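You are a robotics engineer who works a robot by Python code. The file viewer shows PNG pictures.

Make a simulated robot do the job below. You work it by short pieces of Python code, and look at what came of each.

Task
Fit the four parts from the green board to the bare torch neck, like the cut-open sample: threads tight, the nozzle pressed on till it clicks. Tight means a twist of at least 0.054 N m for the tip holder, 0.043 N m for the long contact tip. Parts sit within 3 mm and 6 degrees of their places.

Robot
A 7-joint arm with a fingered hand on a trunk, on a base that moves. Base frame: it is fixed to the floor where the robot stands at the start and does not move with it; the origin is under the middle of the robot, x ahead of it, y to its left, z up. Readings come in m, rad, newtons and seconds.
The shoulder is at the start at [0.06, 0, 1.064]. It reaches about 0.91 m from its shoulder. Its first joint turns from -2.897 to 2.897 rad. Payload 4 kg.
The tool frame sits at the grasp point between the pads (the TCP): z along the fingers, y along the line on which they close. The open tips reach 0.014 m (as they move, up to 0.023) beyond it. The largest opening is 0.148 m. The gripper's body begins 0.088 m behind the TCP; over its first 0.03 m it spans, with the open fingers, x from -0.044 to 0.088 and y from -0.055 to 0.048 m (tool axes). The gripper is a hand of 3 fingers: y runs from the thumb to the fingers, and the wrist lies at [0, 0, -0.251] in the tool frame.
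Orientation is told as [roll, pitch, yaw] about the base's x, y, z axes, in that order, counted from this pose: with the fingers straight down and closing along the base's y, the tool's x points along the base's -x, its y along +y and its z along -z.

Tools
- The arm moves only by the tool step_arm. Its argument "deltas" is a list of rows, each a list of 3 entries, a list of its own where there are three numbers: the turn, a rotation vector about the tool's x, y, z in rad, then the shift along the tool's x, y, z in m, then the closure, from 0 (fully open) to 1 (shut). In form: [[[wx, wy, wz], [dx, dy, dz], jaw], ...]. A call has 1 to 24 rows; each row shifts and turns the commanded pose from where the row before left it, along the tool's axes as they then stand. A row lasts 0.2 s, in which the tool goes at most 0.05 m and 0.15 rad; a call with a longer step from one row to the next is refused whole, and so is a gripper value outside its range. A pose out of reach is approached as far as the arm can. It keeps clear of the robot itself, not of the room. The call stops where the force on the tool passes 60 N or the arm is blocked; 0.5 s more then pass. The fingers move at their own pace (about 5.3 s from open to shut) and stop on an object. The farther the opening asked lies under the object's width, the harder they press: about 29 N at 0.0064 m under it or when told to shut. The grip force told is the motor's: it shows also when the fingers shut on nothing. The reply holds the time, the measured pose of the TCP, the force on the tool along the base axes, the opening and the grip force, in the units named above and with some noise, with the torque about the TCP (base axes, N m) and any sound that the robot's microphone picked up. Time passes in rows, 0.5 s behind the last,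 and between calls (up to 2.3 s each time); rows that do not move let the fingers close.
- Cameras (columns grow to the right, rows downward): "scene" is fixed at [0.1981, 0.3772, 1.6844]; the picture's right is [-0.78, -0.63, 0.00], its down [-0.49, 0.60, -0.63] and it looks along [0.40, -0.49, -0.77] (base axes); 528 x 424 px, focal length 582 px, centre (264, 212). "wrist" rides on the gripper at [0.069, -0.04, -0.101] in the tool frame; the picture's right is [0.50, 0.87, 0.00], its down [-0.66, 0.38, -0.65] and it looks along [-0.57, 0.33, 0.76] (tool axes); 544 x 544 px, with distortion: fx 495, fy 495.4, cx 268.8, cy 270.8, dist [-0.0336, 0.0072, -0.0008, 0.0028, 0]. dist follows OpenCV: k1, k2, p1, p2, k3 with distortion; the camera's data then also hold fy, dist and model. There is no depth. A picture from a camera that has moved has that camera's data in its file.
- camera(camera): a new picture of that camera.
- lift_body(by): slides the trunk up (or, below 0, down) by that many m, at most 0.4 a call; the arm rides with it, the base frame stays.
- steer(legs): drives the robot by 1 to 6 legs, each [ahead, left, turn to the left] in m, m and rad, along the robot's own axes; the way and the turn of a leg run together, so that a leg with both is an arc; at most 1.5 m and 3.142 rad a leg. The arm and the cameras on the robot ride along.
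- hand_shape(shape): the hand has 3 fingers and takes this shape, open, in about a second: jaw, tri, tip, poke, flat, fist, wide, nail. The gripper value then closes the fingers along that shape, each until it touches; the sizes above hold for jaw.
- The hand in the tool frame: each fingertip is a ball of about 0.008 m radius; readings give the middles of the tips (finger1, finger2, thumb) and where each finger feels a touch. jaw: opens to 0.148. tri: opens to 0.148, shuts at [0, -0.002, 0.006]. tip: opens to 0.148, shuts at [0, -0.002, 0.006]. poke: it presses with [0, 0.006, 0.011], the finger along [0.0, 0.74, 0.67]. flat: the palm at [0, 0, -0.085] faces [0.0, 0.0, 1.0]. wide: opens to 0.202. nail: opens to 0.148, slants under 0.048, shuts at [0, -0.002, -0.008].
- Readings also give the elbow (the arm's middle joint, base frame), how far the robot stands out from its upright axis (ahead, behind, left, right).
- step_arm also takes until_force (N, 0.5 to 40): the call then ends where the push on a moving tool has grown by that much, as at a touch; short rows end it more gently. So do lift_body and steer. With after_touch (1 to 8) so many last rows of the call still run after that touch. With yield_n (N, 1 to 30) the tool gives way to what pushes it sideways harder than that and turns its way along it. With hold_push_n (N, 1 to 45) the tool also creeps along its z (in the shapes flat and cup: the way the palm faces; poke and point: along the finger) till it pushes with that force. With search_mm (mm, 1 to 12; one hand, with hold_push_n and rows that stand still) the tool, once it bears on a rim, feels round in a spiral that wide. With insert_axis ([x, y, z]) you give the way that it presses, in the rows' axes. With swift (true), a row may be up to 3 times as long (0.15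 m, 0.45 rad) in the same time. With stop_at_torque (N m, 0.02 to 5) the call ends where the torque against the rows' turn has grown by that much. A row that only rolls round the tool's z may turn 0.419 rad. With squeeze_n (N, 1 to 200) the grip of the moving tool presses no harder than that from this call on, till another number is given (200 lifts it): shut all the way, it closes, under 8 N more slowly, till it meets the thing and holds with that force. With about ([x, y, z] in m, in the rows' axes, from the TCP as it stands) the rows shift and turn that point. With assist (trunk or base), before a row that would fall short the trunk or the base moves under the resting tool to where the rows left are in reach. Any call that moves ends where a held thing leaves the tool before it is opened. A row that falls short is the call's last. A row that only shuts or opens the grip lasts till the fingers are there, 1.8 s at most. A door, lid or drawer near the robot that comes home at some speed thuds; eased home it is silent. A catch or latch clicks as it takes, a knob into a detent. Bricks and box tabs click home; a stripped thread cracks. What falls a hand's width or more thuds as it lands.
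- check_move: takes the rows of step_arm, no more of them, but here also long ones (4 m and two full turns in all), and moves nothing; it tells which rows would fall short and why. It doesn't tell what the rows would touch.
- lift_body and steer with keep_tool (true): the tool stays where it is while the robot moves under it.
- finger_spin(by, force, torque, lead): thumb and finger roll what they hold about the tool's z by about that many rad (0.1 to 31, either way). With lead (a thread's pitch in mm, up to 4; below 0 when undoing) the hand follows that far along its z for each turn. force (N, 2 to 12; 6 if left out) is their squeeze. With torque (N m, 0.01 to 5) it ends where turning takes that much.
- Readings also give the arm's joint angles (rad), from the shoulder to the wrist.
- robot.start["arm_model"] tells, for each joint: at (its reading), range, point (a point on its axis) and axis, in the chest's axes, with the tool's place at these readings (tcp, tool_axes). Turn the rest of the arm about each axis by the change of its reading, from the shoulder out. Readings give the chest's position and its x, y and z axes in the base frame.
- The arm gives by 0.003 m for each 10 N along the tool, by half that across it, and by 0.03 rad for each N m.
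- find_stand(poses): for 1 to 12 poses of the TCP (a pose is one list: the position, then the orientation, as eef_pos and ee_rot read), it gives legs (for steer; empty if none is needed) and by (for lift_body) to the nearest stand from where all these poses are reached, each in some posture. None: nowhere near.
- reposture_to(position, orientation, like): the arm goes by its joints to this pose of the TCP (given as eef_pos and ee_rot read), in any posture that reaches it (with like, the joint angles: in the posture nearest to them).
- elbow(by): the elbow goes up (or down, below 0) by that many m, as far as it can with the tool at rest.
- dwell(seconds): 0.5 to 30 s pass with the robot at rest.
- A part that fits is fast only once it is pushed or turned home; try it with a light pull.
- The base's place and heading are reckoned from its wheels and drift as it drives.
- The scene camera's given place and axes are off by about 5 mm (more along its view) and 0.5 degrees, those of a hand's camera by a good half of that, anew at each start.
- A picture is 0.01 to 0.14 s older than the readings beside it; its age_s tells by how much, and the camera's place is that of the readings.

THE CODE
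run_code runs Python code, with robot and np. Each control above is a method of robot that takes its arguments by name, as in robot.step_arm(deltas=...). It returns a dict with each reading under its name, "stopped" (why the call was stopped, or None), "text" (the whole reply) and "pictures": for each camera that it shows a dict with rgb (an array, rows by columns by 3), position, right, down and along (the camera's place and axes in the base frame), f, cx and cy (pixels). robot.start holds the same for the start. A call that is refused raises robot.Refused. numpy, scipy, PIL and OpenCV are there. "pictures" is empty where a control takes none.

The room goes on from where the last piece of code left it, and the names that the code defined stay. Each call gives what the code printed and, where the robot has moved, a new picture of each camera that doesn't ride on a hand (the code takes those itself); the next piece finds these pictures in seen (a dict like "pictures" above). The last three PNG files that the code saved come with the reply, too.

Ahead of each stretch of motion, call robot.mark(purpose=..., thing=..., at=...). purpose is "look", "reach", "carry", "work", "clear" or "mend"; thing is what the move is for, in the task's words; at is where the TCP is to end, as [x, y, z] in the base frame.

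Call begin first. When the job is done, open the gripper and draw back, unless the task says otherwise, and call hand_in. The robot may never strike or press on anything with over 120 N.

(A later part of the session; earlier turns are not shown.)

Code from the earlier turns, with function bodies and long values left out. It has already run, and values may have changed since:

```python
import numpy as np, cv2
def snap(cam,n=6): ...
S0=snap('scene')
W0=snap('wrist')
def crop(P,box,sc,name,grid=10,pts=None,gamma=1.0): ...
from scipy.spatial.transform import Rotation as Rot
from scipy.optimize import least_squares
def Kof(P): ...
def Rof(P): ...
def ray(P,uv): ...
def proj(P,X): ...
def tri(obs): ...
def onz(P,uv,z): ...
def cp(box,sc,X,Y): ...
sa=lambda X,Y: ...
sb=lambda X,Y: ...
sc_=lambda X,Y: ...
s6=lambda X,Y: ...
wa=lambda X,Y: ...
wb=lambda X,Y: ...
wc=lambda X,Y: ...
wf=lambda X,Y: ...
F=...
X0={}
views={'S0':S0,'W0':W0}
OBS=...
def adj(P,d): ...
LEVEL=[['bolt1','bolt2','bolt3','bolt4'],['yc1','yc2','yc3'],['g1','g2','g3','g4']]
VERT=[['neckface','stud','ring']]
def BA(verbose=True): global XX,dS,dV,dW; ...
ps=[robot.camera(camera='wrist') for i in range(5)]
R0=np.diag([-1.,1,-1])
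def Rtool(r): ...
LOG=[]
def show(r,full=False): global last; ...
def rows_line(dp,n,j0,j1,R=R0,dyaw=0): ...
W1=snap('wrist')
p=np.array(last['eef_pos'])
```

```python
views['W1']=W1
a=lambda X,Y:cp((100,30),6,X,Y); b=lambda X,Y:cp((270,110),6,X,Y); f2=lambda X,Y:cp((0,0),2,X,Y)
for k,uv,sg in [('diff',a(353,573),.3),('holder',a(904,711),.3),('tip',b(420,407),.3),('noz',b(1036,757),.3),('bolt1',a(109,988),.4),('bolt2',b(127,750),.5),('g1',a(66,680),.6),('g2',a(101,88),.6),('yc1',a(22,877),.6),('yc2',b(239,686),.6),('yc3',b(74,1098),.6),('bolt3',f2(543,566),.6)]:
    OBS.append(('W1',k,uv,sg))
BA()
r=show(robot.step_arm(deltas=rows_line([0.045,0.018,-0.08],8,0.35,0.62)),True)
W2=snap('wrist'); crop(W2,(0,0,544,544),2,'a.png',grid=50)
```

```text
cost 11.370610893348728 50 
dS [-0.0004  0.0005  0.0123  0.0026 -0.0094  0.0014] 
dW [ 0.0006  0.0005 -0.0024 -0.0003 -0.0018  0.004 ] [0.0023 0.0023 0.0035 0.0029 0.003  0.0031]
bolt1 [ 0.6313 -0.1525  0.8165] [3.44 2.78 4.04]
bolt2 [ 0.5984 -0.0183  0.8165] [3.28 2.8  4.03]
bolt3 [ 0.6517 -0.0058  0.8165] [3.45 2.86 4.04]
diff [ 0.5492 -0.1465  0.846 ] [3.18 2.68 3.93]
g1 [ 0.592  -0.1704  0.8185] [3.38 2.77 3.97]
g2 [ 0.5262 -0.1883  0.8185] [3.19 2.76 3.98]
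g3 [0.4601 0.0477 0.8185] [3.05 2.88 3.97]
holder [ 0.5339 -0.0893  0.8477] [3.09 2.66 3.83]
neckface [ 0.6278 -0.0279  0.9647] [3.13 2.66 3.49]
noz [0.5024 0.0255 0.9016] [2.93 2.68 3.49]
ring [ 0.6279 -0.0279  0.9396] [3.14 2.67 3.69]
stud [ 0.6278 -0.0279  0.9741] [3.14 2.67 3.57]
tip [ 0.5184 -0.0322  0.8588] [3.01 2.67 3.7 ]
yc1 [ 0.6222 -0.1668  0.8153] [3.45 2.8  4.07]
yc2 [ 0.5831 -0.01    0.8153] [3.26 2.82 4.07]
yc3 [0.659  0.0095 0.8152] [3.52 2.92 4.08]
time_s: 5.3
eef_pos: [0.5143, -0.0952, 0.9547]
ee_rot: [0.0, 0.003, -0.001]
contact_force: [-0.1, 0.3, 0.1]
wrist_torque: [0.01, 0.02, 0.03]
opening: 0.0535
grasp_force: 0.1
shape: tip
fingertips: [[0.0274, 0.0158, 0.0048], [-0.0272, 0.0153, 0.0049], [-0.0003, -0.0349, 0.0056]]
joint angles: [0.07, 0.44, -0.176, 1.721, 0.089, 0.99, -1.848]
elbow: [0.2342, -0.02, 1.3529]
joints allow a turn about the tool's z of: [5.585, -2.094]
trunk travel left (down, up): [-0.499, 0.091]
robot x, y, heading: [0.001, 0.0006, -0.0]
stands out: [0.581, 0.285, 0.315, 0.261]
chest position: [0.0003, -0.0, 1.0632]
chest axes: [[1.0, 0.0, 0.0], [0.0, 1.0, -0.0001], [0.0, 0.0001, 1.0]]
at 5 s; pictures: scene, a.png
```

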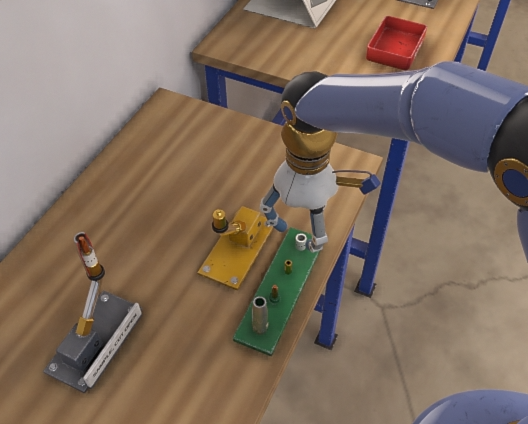

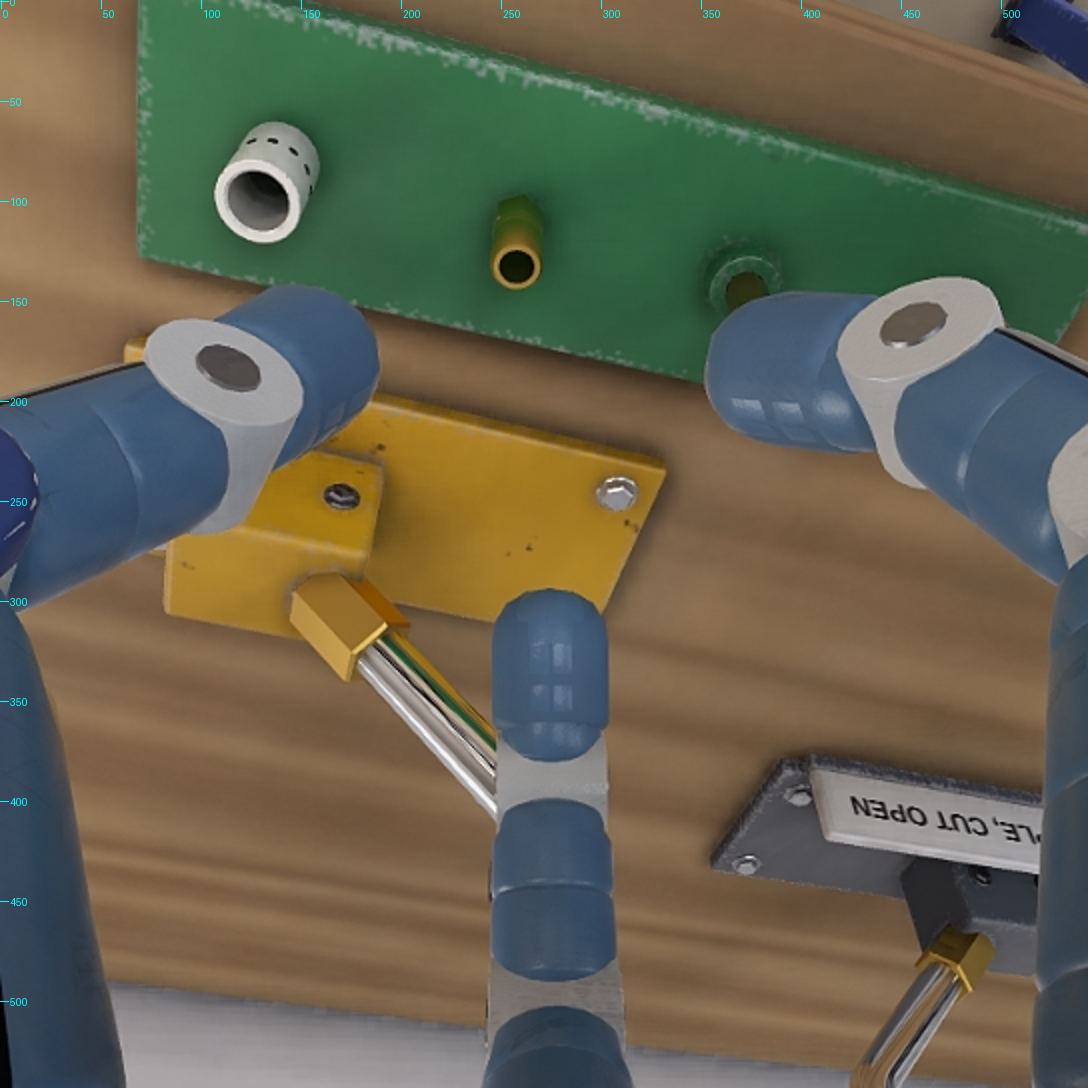

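```python
views['W2']=W2
r=show(robot.step_arm(deltas=rows_line([0.018,0.005,-0.075],7,0.62,0.78)),True)
W3=snap('wrist'); views['W3']=W3; crop(W3,(0,0,544,544),2,'a.png',grid=50)
crop(W2,(60,40,300,160),6,'b.png'); crop(W3,(160,110,390,340),5,'c.png')
```

```text
time_s: 7.2
eef_pos: [0.5337, -0.0894, 0.8799]
ee_rot: [0.0, 0.003, -0.001]
contact_force: [0.7, 0.6, -0.3]
wrist_torque: [-0.01, -0.01, -0.03]
opening: 0.0309
grasp_force: 0.0
shape: tip
fingertips: [[0.0158, 0.0089, 0.0038], [-0.0149, 0.0095, 0.0041], [0.0004, -0.0219, 0.0044]]
joint angles: [0.079, 0.6, -0.145, 1.717, 0.11, 0.834, -1.845]
elbow: [0.2801, -0.0224, 1.3232]
joints allow a turn about the tool's z of: [5.585, -2.094]
trunk travel left (down, up): [-0.499, 0.091]
robot x, y, heading: [0.001, 0.0006, -0.0]
stands out: [0.592, 0.285, 0.315, 0.261]
chest position: [0.0003, -0.0, 1.0632]
chest axes: [[1.0, 0.0, 0.0], [0.0, 1.0, -0.0001], [0.0, 0.0001, 1.0]]
at 7 s; pictures: scene, a.png, b.png, c.png
```

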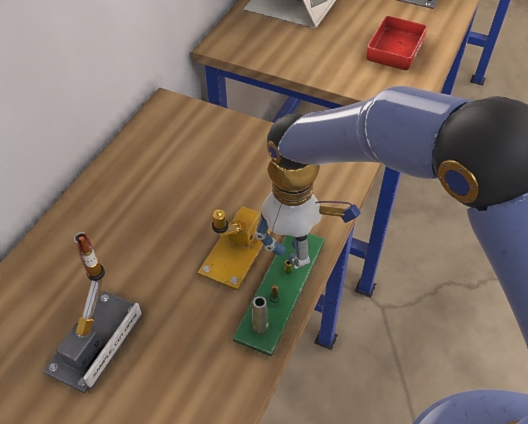

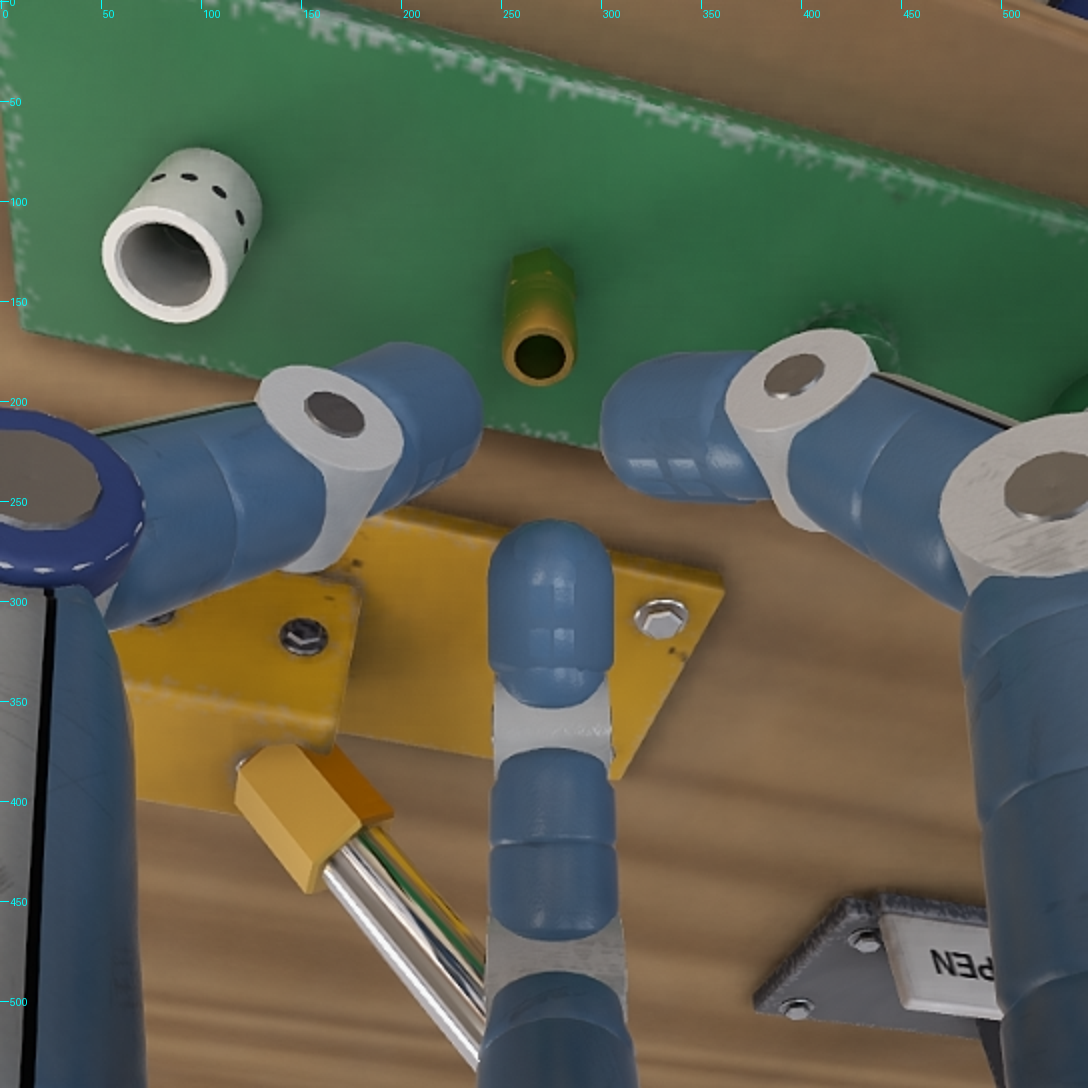

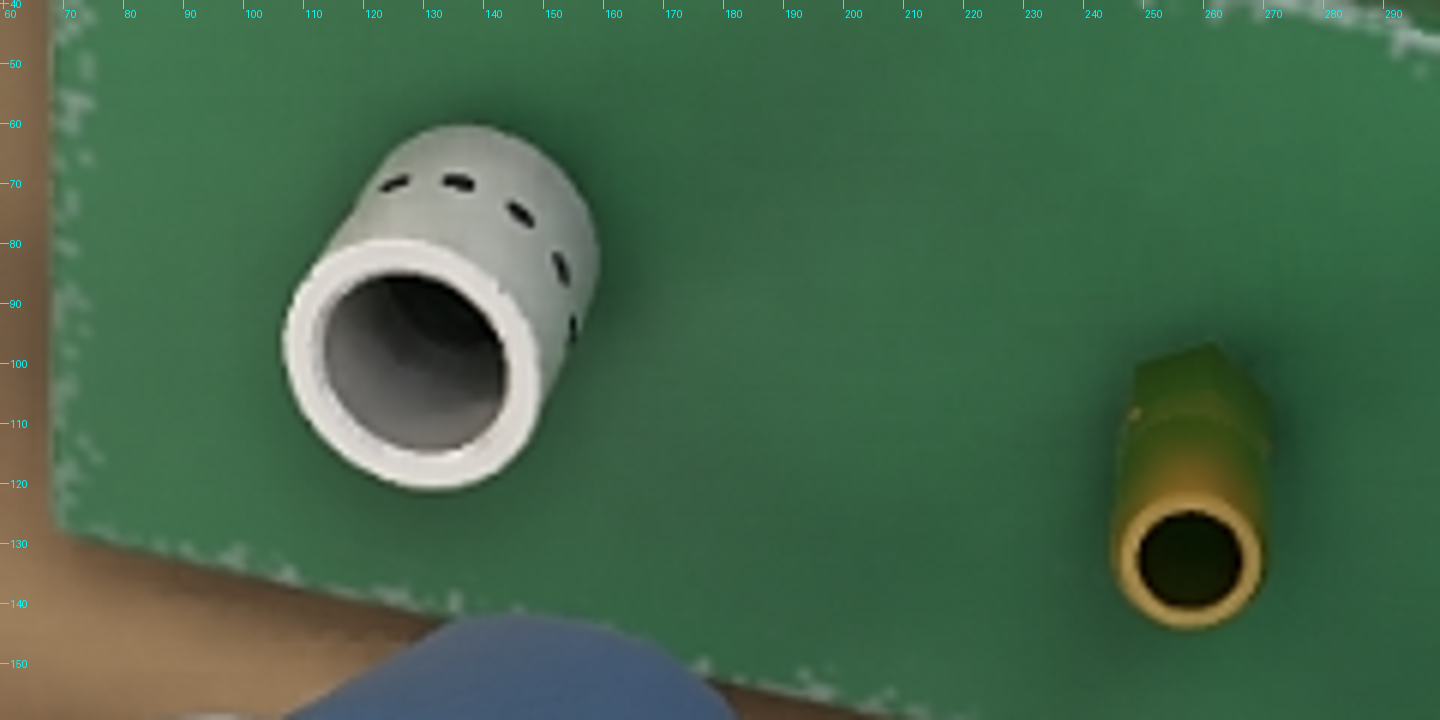

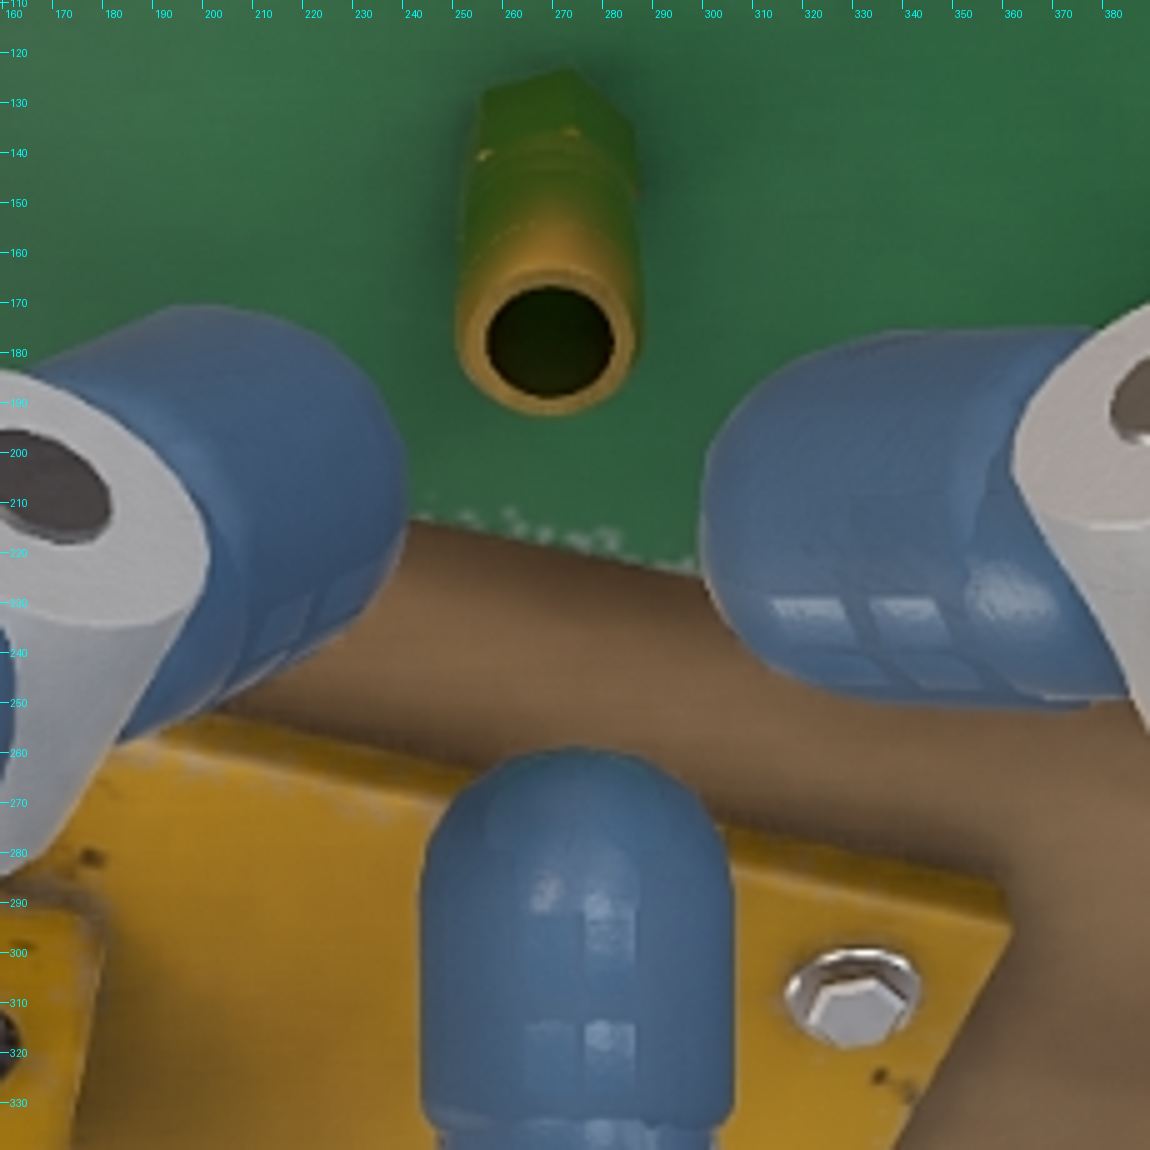

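```python
b2=lambda X,Y:cp((60,40),6,X,Y); c3=lambda X,Y:cp((160,110),5,X,Y)
for v,k,uv,sg in [('W2','diff',b2(415,363),.3),('W2','holder',b2(1190,559),.3),('W2','g1',b2(51,528),.7),('W2','bolt2',f2(616,496),.6),('W2','yc2',f2(666,470),.7),
 ('W3','holder',c3(550,341),.3),('W3','diff',f2(166,265),.6),('W3','bolt2',c3(856,1016),.5),('W3','yc2',c3(1013,928),.7),('W3','yc3',f2(621,780),.7),('W3','g1',f2(19,329),.8)]:
    OBS.append((v,k,uv,sg))
from scipy.ndimage import map_coordinates, gaussian_filter
def edge_at(P,uv,n,w=4):
    img=P['rgb']; t=np.arange(-w,w+.01,.2); tn=np.array([-n[1],n[0]])
    prof=np.mean([[map_coordinates(img[...,c],[uv[1]+t*n[1]+s*tn[1],uv[0]+t*n[0]+s*tn[0]],order=1) for c in range(3)] for s in(-1,0,1)],0)
    g=np.linalg.norm(gaussian_filter(prof,(0,3),order=(0,1)),axis=0); i=g.argmax(); return uv+t[i]*n,g[i]
def toolcam(P,r):
    R=Rtool(r);Q=dict(P);Q['position']=R.T@(P['position']-np.array(r['eef_pos']))
    for k in('right','down','along'):Q[k]=R.T@P[k]
    return Q
RD={'W0':robot.start,'W1':LOG[1],'W2':LOG[2],'W3':LOG[3]}
for v in RD: 
    Q=toolcam(views[v],RD[v]); print(v,Q['position'],Q['right'],Q['along'])
TC=dict(W3)
for k in('position','right','down','along'): TC[k]=np.mean([toolcam(views[v],RD[v])[k] for v in RD],0)
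SIL=[]
guess={('W3',0):((337,213),37.3,110,260),('W3',1):((275,290),31.4,190,350),('W3',2):((203,208),38,-85,35),
('W2',0):((391,184),38,110,260),('W2',1):((275,323),29,190,350),('W2',2):((151,181),39,-85,35),
('W1',0):((487,142),43,120,260),('W1',1):((275.5,369),26.5,200,350),('W1',2):((47,135),44,-85,35)}
im=[]
for (v,i),(c,rad,a0,a1) in guess.items():
    pts=[]
    for t in np.radians(np.linspace(a0,a1,15)):
        n=np.array([np.cos(t),np.sin(t)]); pts.append(edge_at(views[v],np.array(c)+rad*n,n)[0])
    SIL.append((v,i,np.array(pts)))
def silres(x):
    C=adj(TC,x[:6]); r=[]
    for j,(v,i,pts) in enumerate(SIL):
        c=np.array(RD[v]['fingertips'][i])+x[8+3*j:11+3*j]
        for p in pts:
            o,d=ray(C,p); r.append((np.linalg.norm(np.cross(c-o,d))-x[6+(i==2)])/.0003)
    return np.concatenate([r,x[:6]/np.array([.0025,.0025,.004,.004,.004,.004]),x[8:]/.0003])
rs=least_squares(silres,np.r_[np.zeros(6),.008,.008,np.zeros(27)],x_scale=.001); print(rs.x[:8],rs.cost); print(np.sqrt(np.diag(np.linalg.inv(rs.jac.T@rs.jac)))[:8])
crop(W3,(160,110,390,340),5,'c.png',pts=np.vstack([s[2] for s in SIL if s[0]=='W3']+[proj(TC,RD['W3']['fingertips'])]))
BA()
```

```text
W0 [ 0.0687 -0.0386 -0.1009] [0.5012 0.8654 0.0018] [-0.5672  0.3269  0.7559]
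W1 [ 0.0689 -0.0402 -0.1025] [0.5008 0.8656 0.0018] [-0.5666  0.3263  0.7567]
W2 [ 0.0687 -0.0378 -0.1002] [0.5012 0.8654 0.0003] [-0.5678  0.3286  0.7547]
W3 [ 0.0692 -0.0399 -0.1012] [0.5002 0.866  0.0016] [-0.5663  0.3257  0.7571]
[-0.0022 -0.0014  0.0023  0.0007  0.0002  0.0053  0.009   0.0091] 45.28283125708132
[0.0005 0.0005 0.0005 0.0034 0.0036 0.0027 0.0001 0.0002]
cost 45.686151047205186 72 
dS [-0.0007  0.0017  0.0084  0.0005 -0.0092 -0.0024] 
dW [ 0.      0.0007 -0.0032  0.0065  0.0033  0.0019] [0.0023 0.0023 0.0035 0.0015 0.0016 0.003 ]
bolt1 [ 0.6304 -0.1517  0.8127] [2.94 2.53 3.3 ]
bolt2 [ 0.597  -0.0166  0.8128] [2.84 2.54 3.29]
bolt3 [ 0.6501 -0.0039  0.8126] [2.9  2.57 3.3 ]
diff [ 0.5488 -0.1459  0.8411] [2.84 2.49 3.26]
g1 [ 0.5911 -0.1699  0.8147] [2.94 2.52 3.29]
g2 [ 0.5251 -0.1884  0.8147] [2.89 2.52 3.3 ]
g3 [0.4574 0.0495 0.8146] [2.8  2.58 3.29]
holder [ 0.5329 -0.0883  0.8431] [2.79 2.48 3.25]
neckface [ 0.6272 -0.0261  0.9617] [2.76 2.48 3.14]
noz [0.5005 0.0273 0.8988] [2.72 2.44 3.13]
ring [ 0.6273 -0.0261  0.9363] [2.77 2.49 3.31]
stud [ 0.6272 -0.0261  0.9712] [2.77 2.49 3.25]
tip [ 0.5167 -0.0308  0.8553] [2.76 2.47 3.21]
yc1 [ 0.6221 -0.1663  0.8103] [2.96 2.54 3.3 ]
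yc2 [ 0.5819 -0.0081  0.8103] [2.83 2.55 3.3 ]
yc3 [0.6579 0.0117 0.8103] [2.93 2.6  3.3 ]
big W3 bolt2 [-0.286  -1.0953]
at 7 s; pictures: c.png
```

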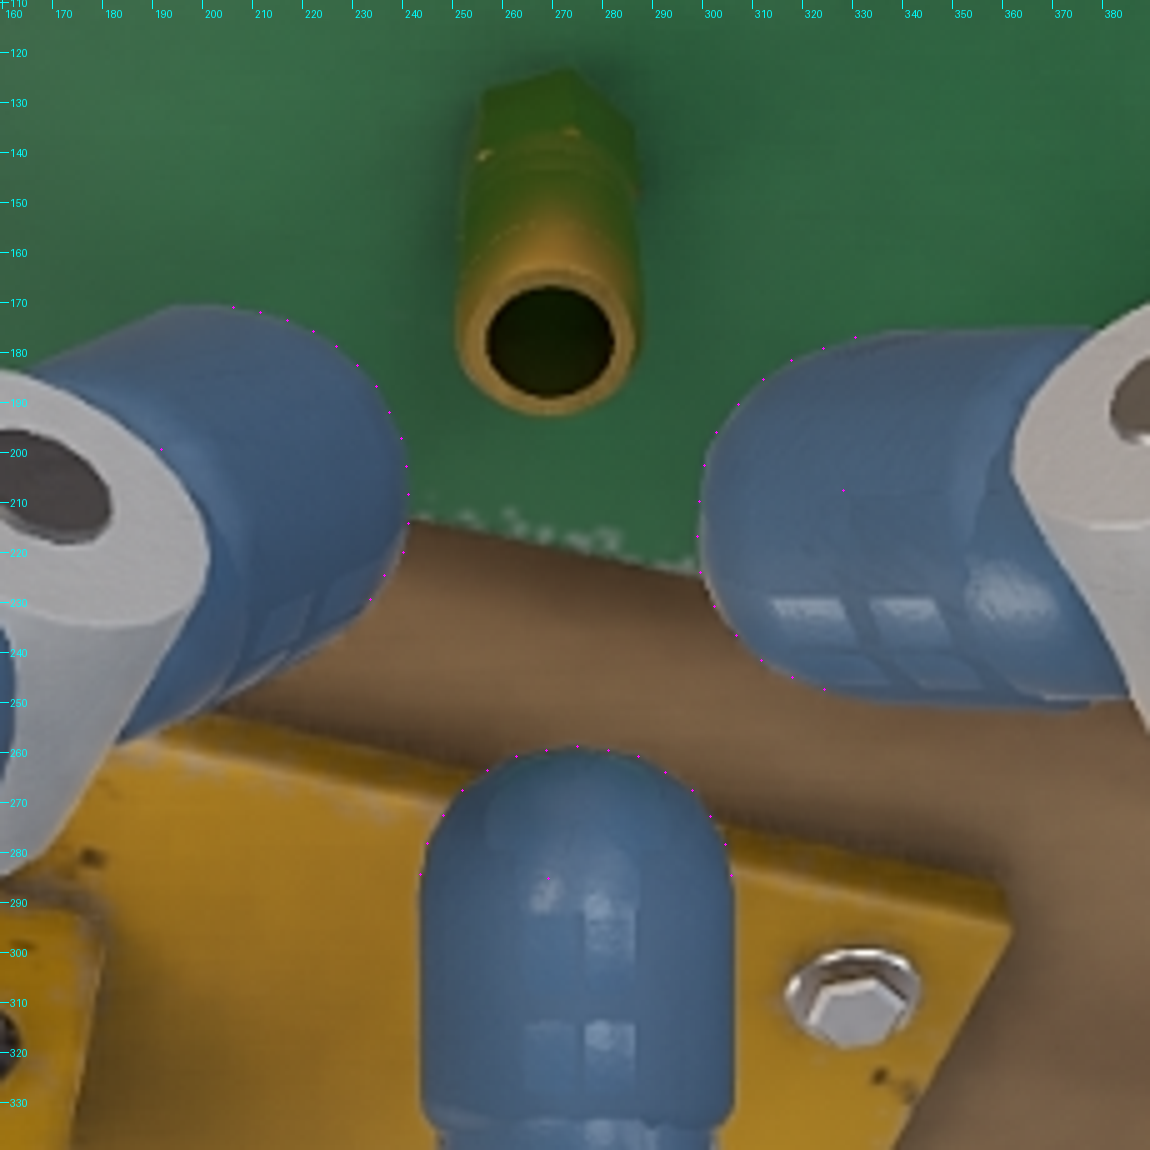

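```python
AM=robot.start['arm_model']
def FK(r):
    q=np.array(r['joint angles'])-np.array(AM['at']); p=np.array(AM['tcp']); R=np.array(AM['tool_axes']).T
    for i in range(6,-1,-1):
        ax=np.array(AM['axis'][i]); Ri=Rot.from_rotvec(ax/np.linalg.norm(ax)*q[i]).as_matrix(); c=np.array(AM['point'][i])
        p=c+Ri@(p-c); R=Ri@R
    C=np.array(r['chest axes']).T
    return np.array(r['chest position'])+C@p,C@R
p0=np.array([.3954,-.1431,1.1039])
CM={'W0':p0,'W1':p0+[.075,.03,-.07],'W2':p0+[.12,.048,-.15],'W3':p0+[.138,.053,-.225]}
for v in RD:
    p,R=FK(RD[v]); print(v,'fk-cmd',((p-CM[v])*1e3).round(2),'eef-cmd',((RD[v]['eef_pos']-CM[v])*1e3).round(2),'cam',((views[v]['position']-R@TC['position']-CM[v])*1e3).round(2),Rot.from_matrix(R@R0.T).as_rotvec(), Rot.from_matrix(Rof(views[v])@Rof(TC).T@R0.T).as_rotvec())
```

```text
W0 fk-cmd [ 0.3  -0.18 -0.08] eef-cmd [-0.2  0.3  0. ] cam [ 0.17  0.86 -0.13] [-0.0003 -0.0012 -0.0002] [-0.0003  0.0006 -0.0006]
W1 fk-cmd [-0.38 -0.18 -0.6 ] eef-cmd [0.2 0.6 0. ] cam [ 0.25 -0.47  1.35] [ 0.0004  0.0024 -0.0014] [-0.0008  0.0035 -0.001 ]
W2 fk-cmd [-0.74 -0.4   0.52] eef-cmd [-1.1 -0.1  0.8] cam [-0.77  1.18 -0.12] [-0.0001  0.0016 -0.0015] [ 0.002   0.0017 -0.0006]
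W3 fk-cmd [0.18 0.01 0.4 ] eef-cmd [0.3 0.7 1. ] cam [0.05 0.04 1.09] [-0.0002  0.0015  0.0009] [-0.001   0.0042 -0.0018]
at 7 s; pictures: none, as the robot has not moved
```

```python
def fuse(r,P=None,cmd=None,Rc=R0):
    p,R=FK(r); ps=[p,np.array(r['eef_pos'])]; Rs=[R,Rtool(r)]; w=[1,1]
    if P is not None:
        Rk=Rof(P)@Rof(TC).T; ps.append(P['position']-Rk@TC['position']); Rs.append(Rk); w.append(.5)
    if cmd is not None: ps.append(np.array(cmd)+[0,0,.0004]); Rs.append(Rot.from_rotvec([0,.002,-.001]).as_matrix()@Rc); w.append(.7)
    return np.average(ps,0,w),Rot.from_matrix(np.array(Rs)).mean(w).as_matrix()
POSE={v:fuse(RD[v],views[v],CM[v]) for v in RD}
def wcam(pose,w,dv=np.zeros(6),rgb=None):
    p,R=pose; p=p+dv[:3]; R=Rot.from_rotvec(dv[3:]).as_matrix()@R
    Q=adj(TC,w); Q['position']=p+R@Q['position']
    for k in('right','down','along'):Q[k]=R@Q[k]
    if rgb is not None: Q['rgb']=rgb
    return Q
def rays(P,uv):
    x=cv2.undistortPoints(np.array(uv,float).reshape(-1,1,2),Kof(P),np.array(P.get('dist',np.zeros(5)),float))[:,0]
    d=np.c_[x,np.ones(len(x))]@Rof(P).T; return np.array(P['position']),d/np.linalg.norm(d,axis=1)[:,None]
EXTRA=[]
def BA(pr=None):
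    global dS,dW,XX,dV,CAM
    names=sorted({o[1] for o in OBS}); wv=[v for v in views if v[0]=='W']; n0=12+6*len(wv); n1=n0+3*len(names)
    def unpack(x):
        return x[:6],x[6:12],{v:x[12+6*i:18+6*i] for i,v in enumerate(wv)},{n:x[n0+3*i:n0+3+3*i] for i,n in enumerate(names)},x[n1:]
    def cams(s,w,dv): return {v:(adj(views[v],s) if v[0]=='S' else wcam(POSE[v],w,dv[v],views[v]['rgb'])) for v in views}
    def res(x):
        s,w,dv,X,e=unpack(x); C=cams(s,w,dv); r=[]
        for v,k,uv,sg in OBS: r+=list((proj(C[v],X[k])[0]-uv)/sg)
        r+=list(s/np.array([.004,.004,.008,.007,.007,.007]))+list(w/np.array([.0025,.0025,.004,.004,.004,.004]))
        for v in wv: r+=list(dv[v]/np.array([.0003]*3+[.001]*3))
        for L in LEVEL:
            L=[l for l in L if l in X]; r+=[(X[l][2]-X[L[0]][2])/.0002 for l in L[1:]]
        for L in VERT:
            L=[l for l in L if l in X]
            for l in L[1:]: r+=list((X[l][:2]-X[L[0]][:2])/.0002)
        T=adj(TC,w)
        for j,(v,i,pts) in enumerate(SIL):
            c=np.array(RD[v]['fingertips'][i]); u=np.r_[c[:2]/np.linalg.norm(c[:2]),0]
            c=c+e[4+3*j:7+3*j]+u*e[2]+[0,0,e[3]]
            o,d=rays(T,pts); r+=list((np.linalg.norm(np.cross(c-o,d),axis=1)-e[int(i==2)])/.0004)
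        r+=list(e[4:]/.0003)+[e[2]/.001,e[3]/.001]
        for f in EXTRA: r+=list(f(X,w))
        return np.array(r)
    for n in names:
        if n not in X0: X0[n]=tri([(views[o[0]],o[2]) for o in OBS if o[1]==n])[0]
    x0=np.concatenate([np.zeros(n0)]+[X0[n] for n in names]+[[.009,.009,0,0],np.zeros(3*len(SIL))])
    r=least_squares(res,x0,x_scale=0.001)
    dS,dW,dV,XX,e=unpack(r.x); sd=np.sqrt(np.diag(np.linalg.inv(r.jac.T@r.jac))); a,b,_,SD,_=unpack(sd); CAM=cams(dS,dW,dV)
    print('cost',r.cost,len(r.fun)-len(x0),'\ndS',dS,'\ndW',dW,b,e[:4])
    for n in names:
        if pr is None or n in pr: print(n,XX[n],(SD[n]*1000).round(2))
    for i,o in enumerate(OBS):
        e=r.fun[2*i:2*i+2]
        if np.abs(e).max()>2: print('big',o[0],o[1],e*o[3])
    for v in wv: print(v,(dV[v]*1e3).round(2))
BA()
def circ(c,rad,n=40,ax=None):
    t=np.linspace(0,2*np.pi,n,endpoint=False); return np.array(c)+rad*np.c_[np.cos(t),np.sin(t),0*t]
h=XX['holder']; d=XX['diff']
crop(W3,(235,110,305,200),11,'a.png',pts=proj(CAM['W3'],np.vstack([circ(h,.006),circ(h,.004),circ(h-[0,0,.028],.006)])),gamma=.7)
crop(W3,(40,65,140,170),9,'b.png',pts=proj(CAM['W3'],np.vstack([circ(d,.01),circ(d,.0072),circ(d-[0,0,.026],.01)])))
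```

```text
cost 49.567938151981295 205 
dS [-0.0034  0.0011  0.0135 -0.0014 -0.0102  0.0017] 
dW [-0.0025 -0.0007  0.0047  0.0047  0.0029  0.0058] [0.0003 0.0007 0.0011 0.0017 0.0017 0.0023] [ 0.0088  0.0088 -0.001  -0.0005]
bolt1 [ 0.6354 -0.152   0.8059] [1.01 0.57 1.58]
bolt2 [ 0.6027 -0.0166  0.806 ] [0.91 0.72 1.58]
bolt3 [ 0.6559 -0.0041  0.8059] [1.07 0.77 1.59]
diff [ 0.5537 -0.1461  0.8344] [0.83 0.45 1.63]
g1 [ 0.5961 -0.1701  0.8078] [1.03 0.56 1.67]
g2 [ 0.5299 -0.1882  0.8078] [0.87 0.59 1.68]
g3 [0.4631 0.0501 0.8078] [0.89 1.   1.67]
holder [ 0.5381 -0.0885  0.8365] [0.76 0.52 1.62]
neckface [ 0.6328 -0.0269  0.9553] [1.08 0.71 1.44]
noz [0.5062 0.0272 0.8921] [0.74 0.79 1.46]
ring [ 0.6328 -0.0269  0.9299] [1.1  0.73 1.77]
stud [ 0.6328 -0.0269  0.9648] [1.1  0.73 1.66]
tip [ 0.5222 -0.0309  0.8486] [0.76 0.66 1.59]
yc1 [ 0.627  -0.1665  0.8036] [1.06 0.62 1.61]
yc2 [ 0.5876 -0.0081  0.8036] [0.89 0.77 1.61]
yc3 [0.6637 0.0115 0.8036] [1.17 0.87 1.61]
big W3 bolt2 [-0.3461 -1.0935]
W0 [-0.12  0.05  0.06  0.46 -0.2   0.23]
W1 [-0.01 -0.04 -0.12 -0.1   0.31 -0.23]
W2 [-0.11 -0.13  0.04  0.19 -0.01  0.02]
W3 [ 0.22  0.11  0.05 -0.53  0.24  0.1 ]
at 7 s; pictures: a.png, b.png
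```

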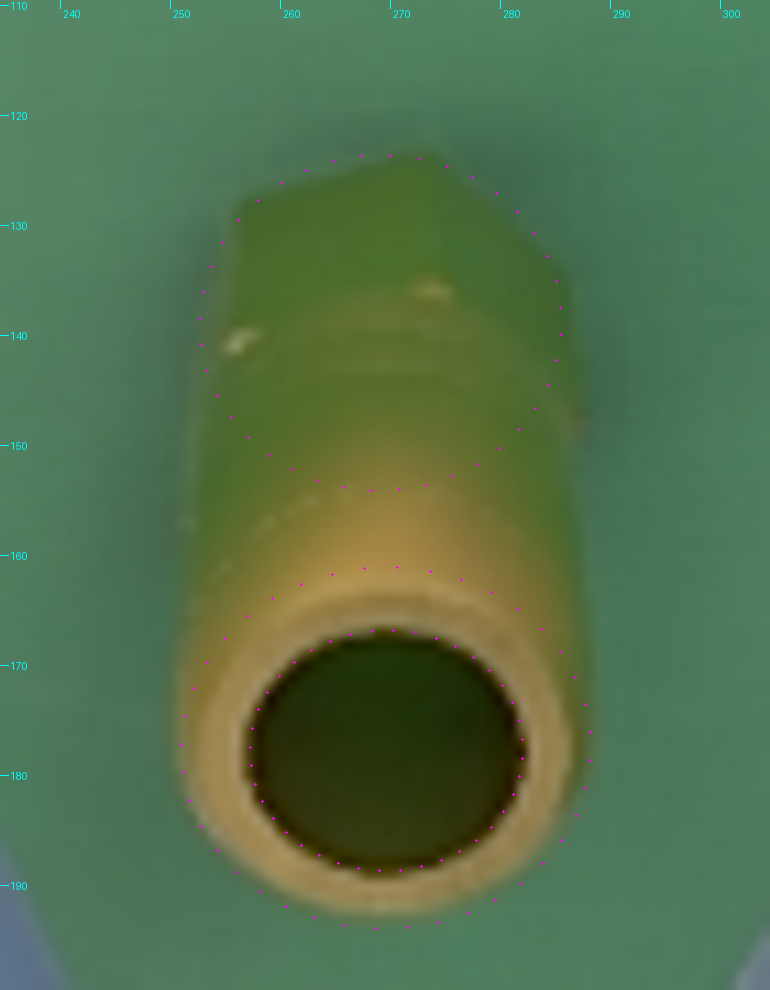

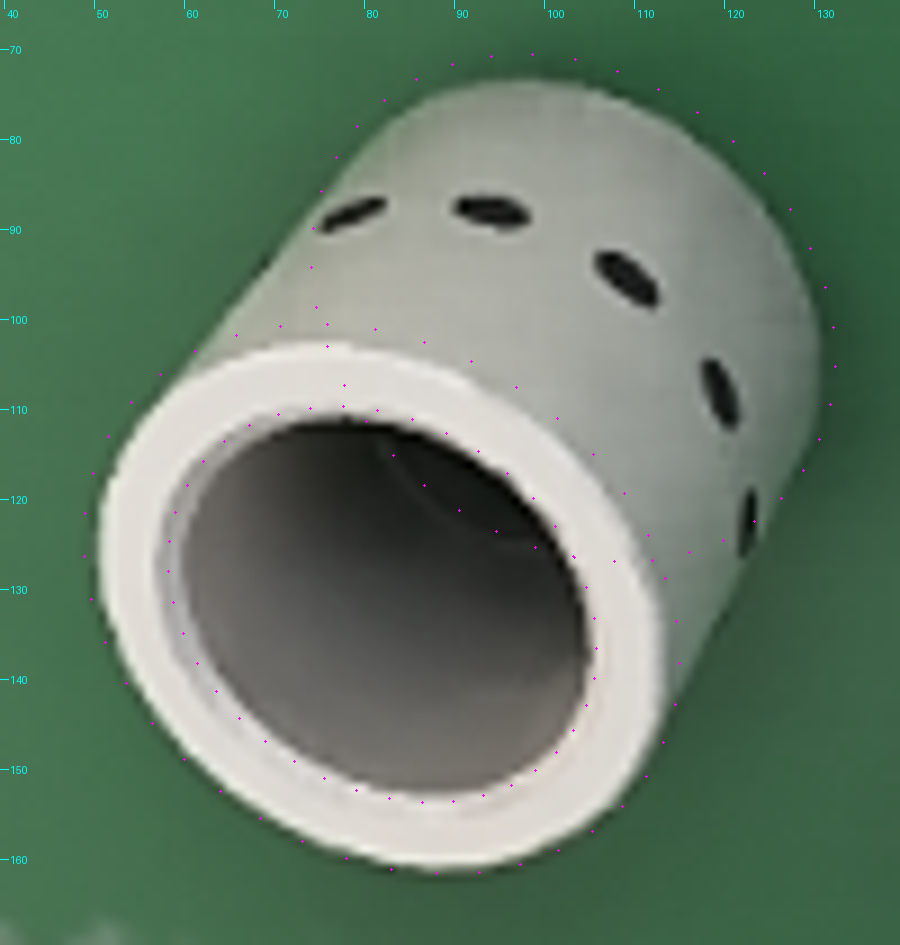

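```python
cmd=CM['W3'].copy(); jaw=.78; Rc=R0.copy()
def path(pts,ns,jaws=None,**kw):
    global cmd,jaw
    rows=[];c=cmd.copy();j=jaw
    for i,(p,n) in enumerate(zip(pts,ns)):
        j1=j if jaws is None else jaws[i]
        rows+=rows_line(np.array(p)-c,n,j,j1,R=Rc); c=np.array(p,float); j=j1
    r=robot.step_arm(deltas=rows,**kw); cmd=c;jaw=j
    return show(r)
def view(name,usecmd=True):
    P=snap('wrist'); RD[name]=last; POSE[name]=fuse(last,P,cmd if usecmd else None,Rc); PIC[name]=P
    print(name,'pose',POSE[name][0],Rot.from_matrix(POSE[name][1]@R0.T).as_rotvec(),'cmd',cmd)
    return wcam(POSE[name],dW,rgb=P['rgb'])
PIC={}
path([[.5378,-.0868,.853],[.5378,-.0868,.8305]],[3,4],[.80,.82])
C=view('W4'); crop(C,(0,0,544,544),2,'a.png',grid=50)
crop(C,(210,160,330,290),8,'b.png',pts=proj(C,np.vstack([circ(h,.006),circ(h,.004),circ(h-[0,0,.028],.006)])),gamma=.7)
```

```text
time_s: 9.1
eef_pos: [0.5371, -0.0874, 0.8306]
ee_rot: [0.0, 0.001, -0.001]
contact_force: [-0.3, 0.3, 0.0]
wrist_torque: [0.02, 0.02, 0.03]
opening: 0.0267
grasp_force: 0.1
fingertips: [[0.0183, 0.0112, 0.0056], [-0.0182, 0.0103, 0.0057], [-0.0004, -0.0209, 0.0057]]
joints allow a turn about the tool's z of: [5.585, -2.094]
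W4 pose [ 0.5374 -0.0873  0.831 ] [ 0.0006  0.0014 -0.0008] cmd [ 0.5378 -0.0868  0.8305]
at 9 s; pictures: scene, a.png, b.png
```

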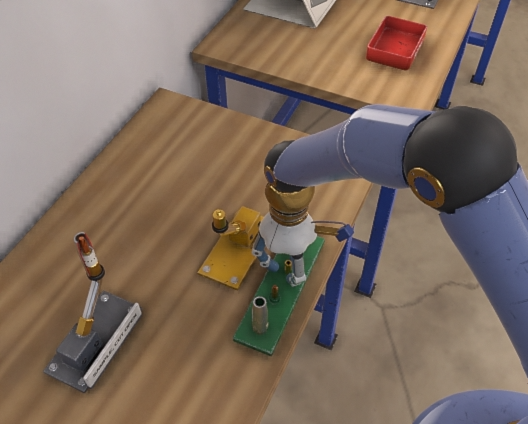

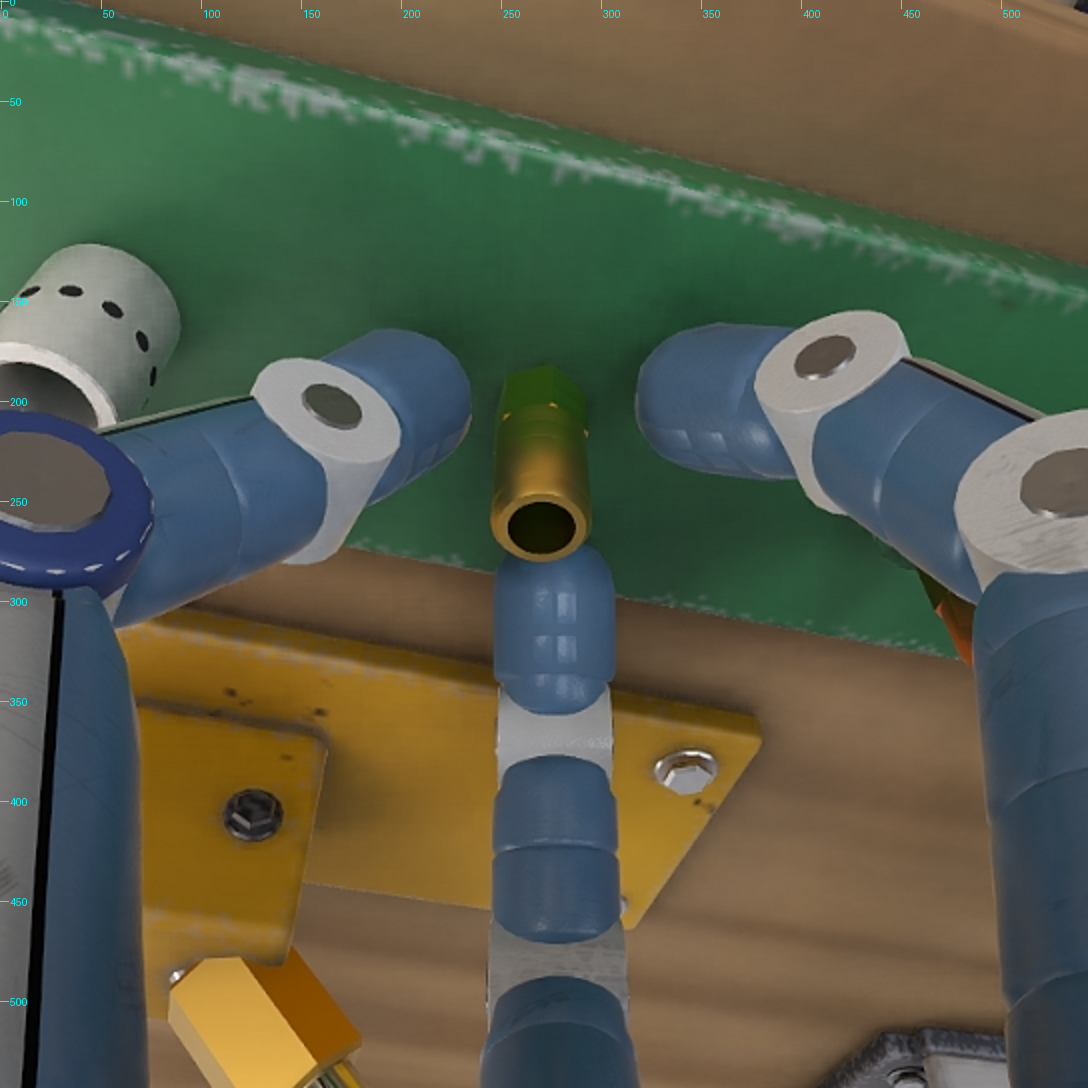

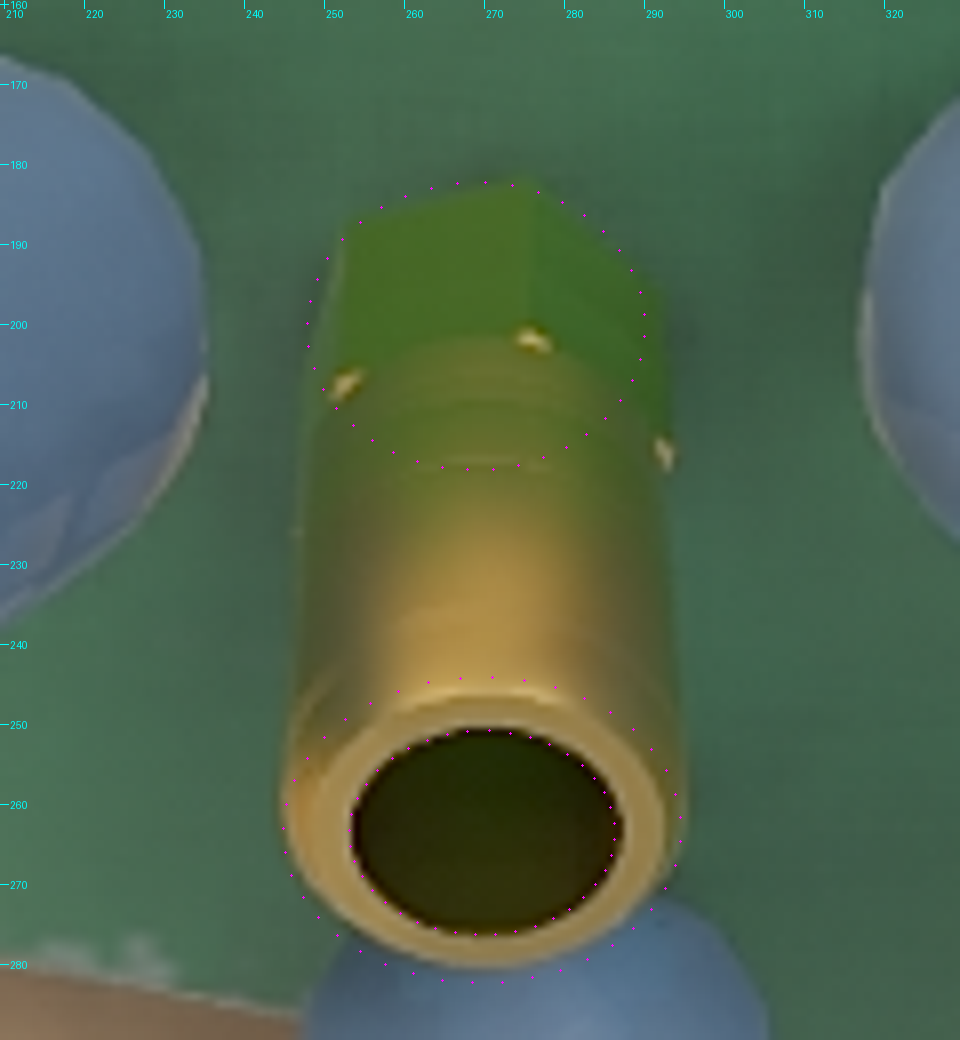

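```python
views['W4']=PIC['W4']; OBS.append(('W4','holder',cp((210,160),8,487,831),.3)); OBS.append(('W4','yc2',f2(763,741),.8)); OBS.append(('W4','yc3',f2(634,929),.8))
g=[.5384,-.0879,.8305]
path([g,g,g],[1,1,3],[.87,1,1],squeeze_n=15)
C=view('W5'); 
crop(C,(170,140,380,350),5,'b.png',pts=proj(C,np.vstack([circ(h,.006),circ(h,.004),circ(h-[0,0,.028],.006)])),gamma=.7)
```

```text
time_s: 11.3
eef_pos: [0.5359, -0.0891, 0.8293]
ee_rot: [0.0, 0.001, -0.001]
contact_force: [0.1, -0.1, -0.2]
mean force: [-0.28, -0.44, 0.17]
wrist_torque: [-0.01, 0.01, -0.02]
opening: 0.0085
grasp_force: 10.6
fingertips: [[0.0094, 0.0064, 0.0057], [-0.0089, 0.0059, 0.0058], [-0.0004, -0.0131, 0.0063]]
touch: [[0.0054, 0.0013, 0.0057], [-0.0054, 0.0017, 0.0044], [0.0003, -0.0076, 0.006]]
joints allow a turn about the tool's z of: [5.585, -2.094]
W5 pose [ 0.5375 -0.0891  0.8299] [-0.0002  0.001  -0.0011] cmd [ 0.5384 -0.0879  0.8305]
at 11 s; pictures: scene, b.png
```

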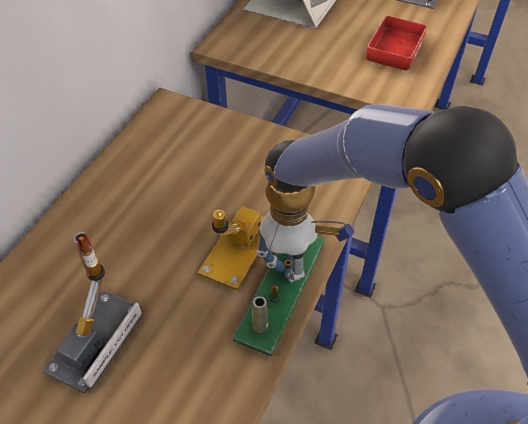

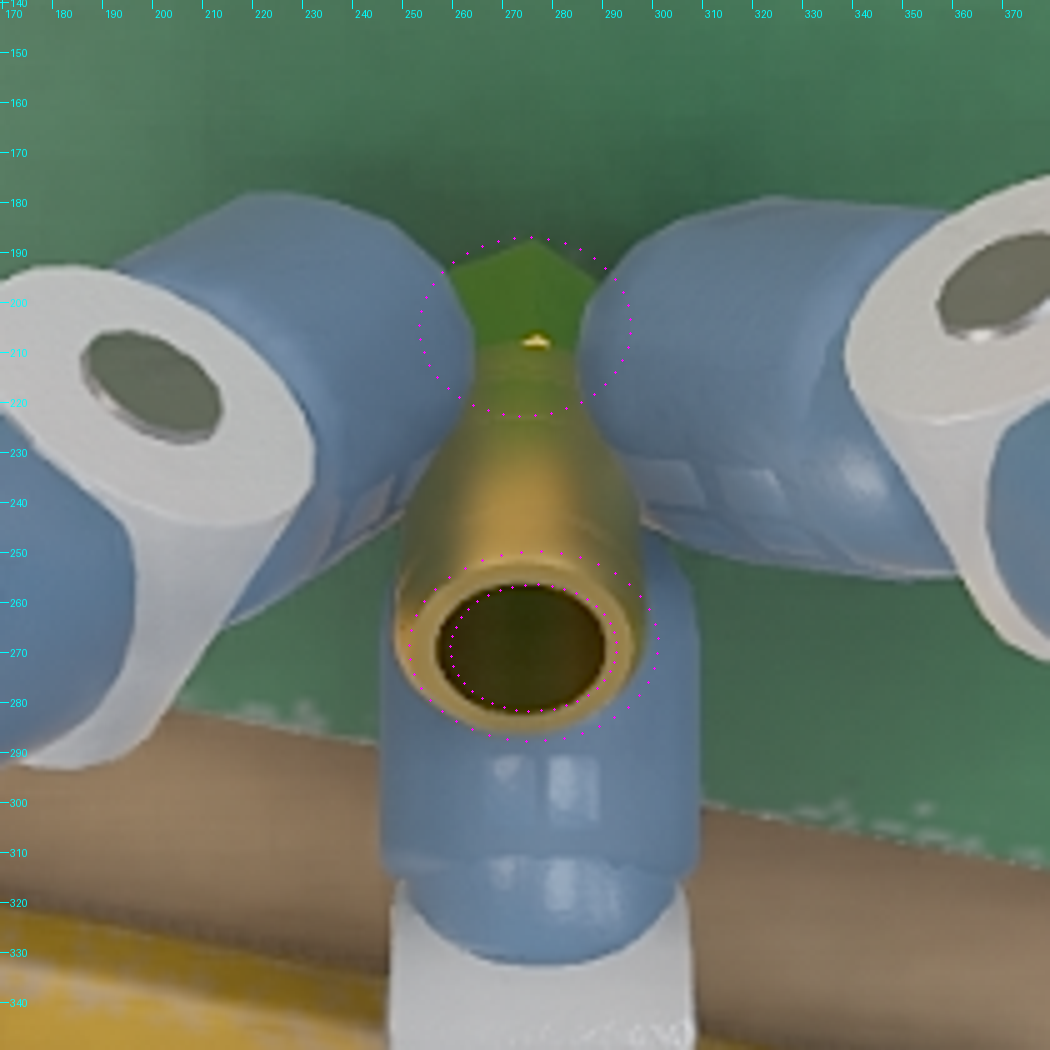

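```python
robot.mark(purpose='carry',thing='tip holder',at=[0.633,-0.027,0.984])
path([[.5384,-.0879,.855],[.545,-.088,.93],[.57,-.085,.985],[.607,-.071,1.012]],[3,3,2,2])
C=view('W6'); crop(C,(0,0,544,544),2,'a.png',grid=50,pts=proj(C,np.array(list(XX.values()))))
u=proj(C,XX['neckface'])[0].astype(int); print(u)
crop(C,(u[0]-50,u[1]-80,u[0]+50,u[1]+45),8,'b.png',pts=proj(C,np.vstack([circ(XX['stud'],.0035),circ(XX['neckface'],.01)])))
```

```text
time_s: 13.8
eef_pos: [0.6063, -0.0714, 1.0136]
ee_rot: [-0.002, 0.003, -0.001]
contact_force: [0.0, 0.0, 0.9]
wrist_torque: [0.01, -0.02, 0.0]
opening: 0.0093
grasp_force: 10.5
fingertips: [[0.0096, 0.0042, 0.005], [-0.0083, 0.0048, 0.0053], [-0.0004, -0.0131, 0.0063]]
touch: [[0.0054, 0.0022, 0.0049], [-0.0054, 0.0012, 0.004], [0.0001, -0.0083, 0.0061]]
joints allow a turn about the tool's z of: [5.236, -1.396]
W6 pose [ 0.6066 -0.0715  1.0128] [-0.0006  0.0023 -0.0013] cmd [ 0.607 -0.071  1.012]
[336 249]
at 14 s; pictures: scene, a.png, b.png
```

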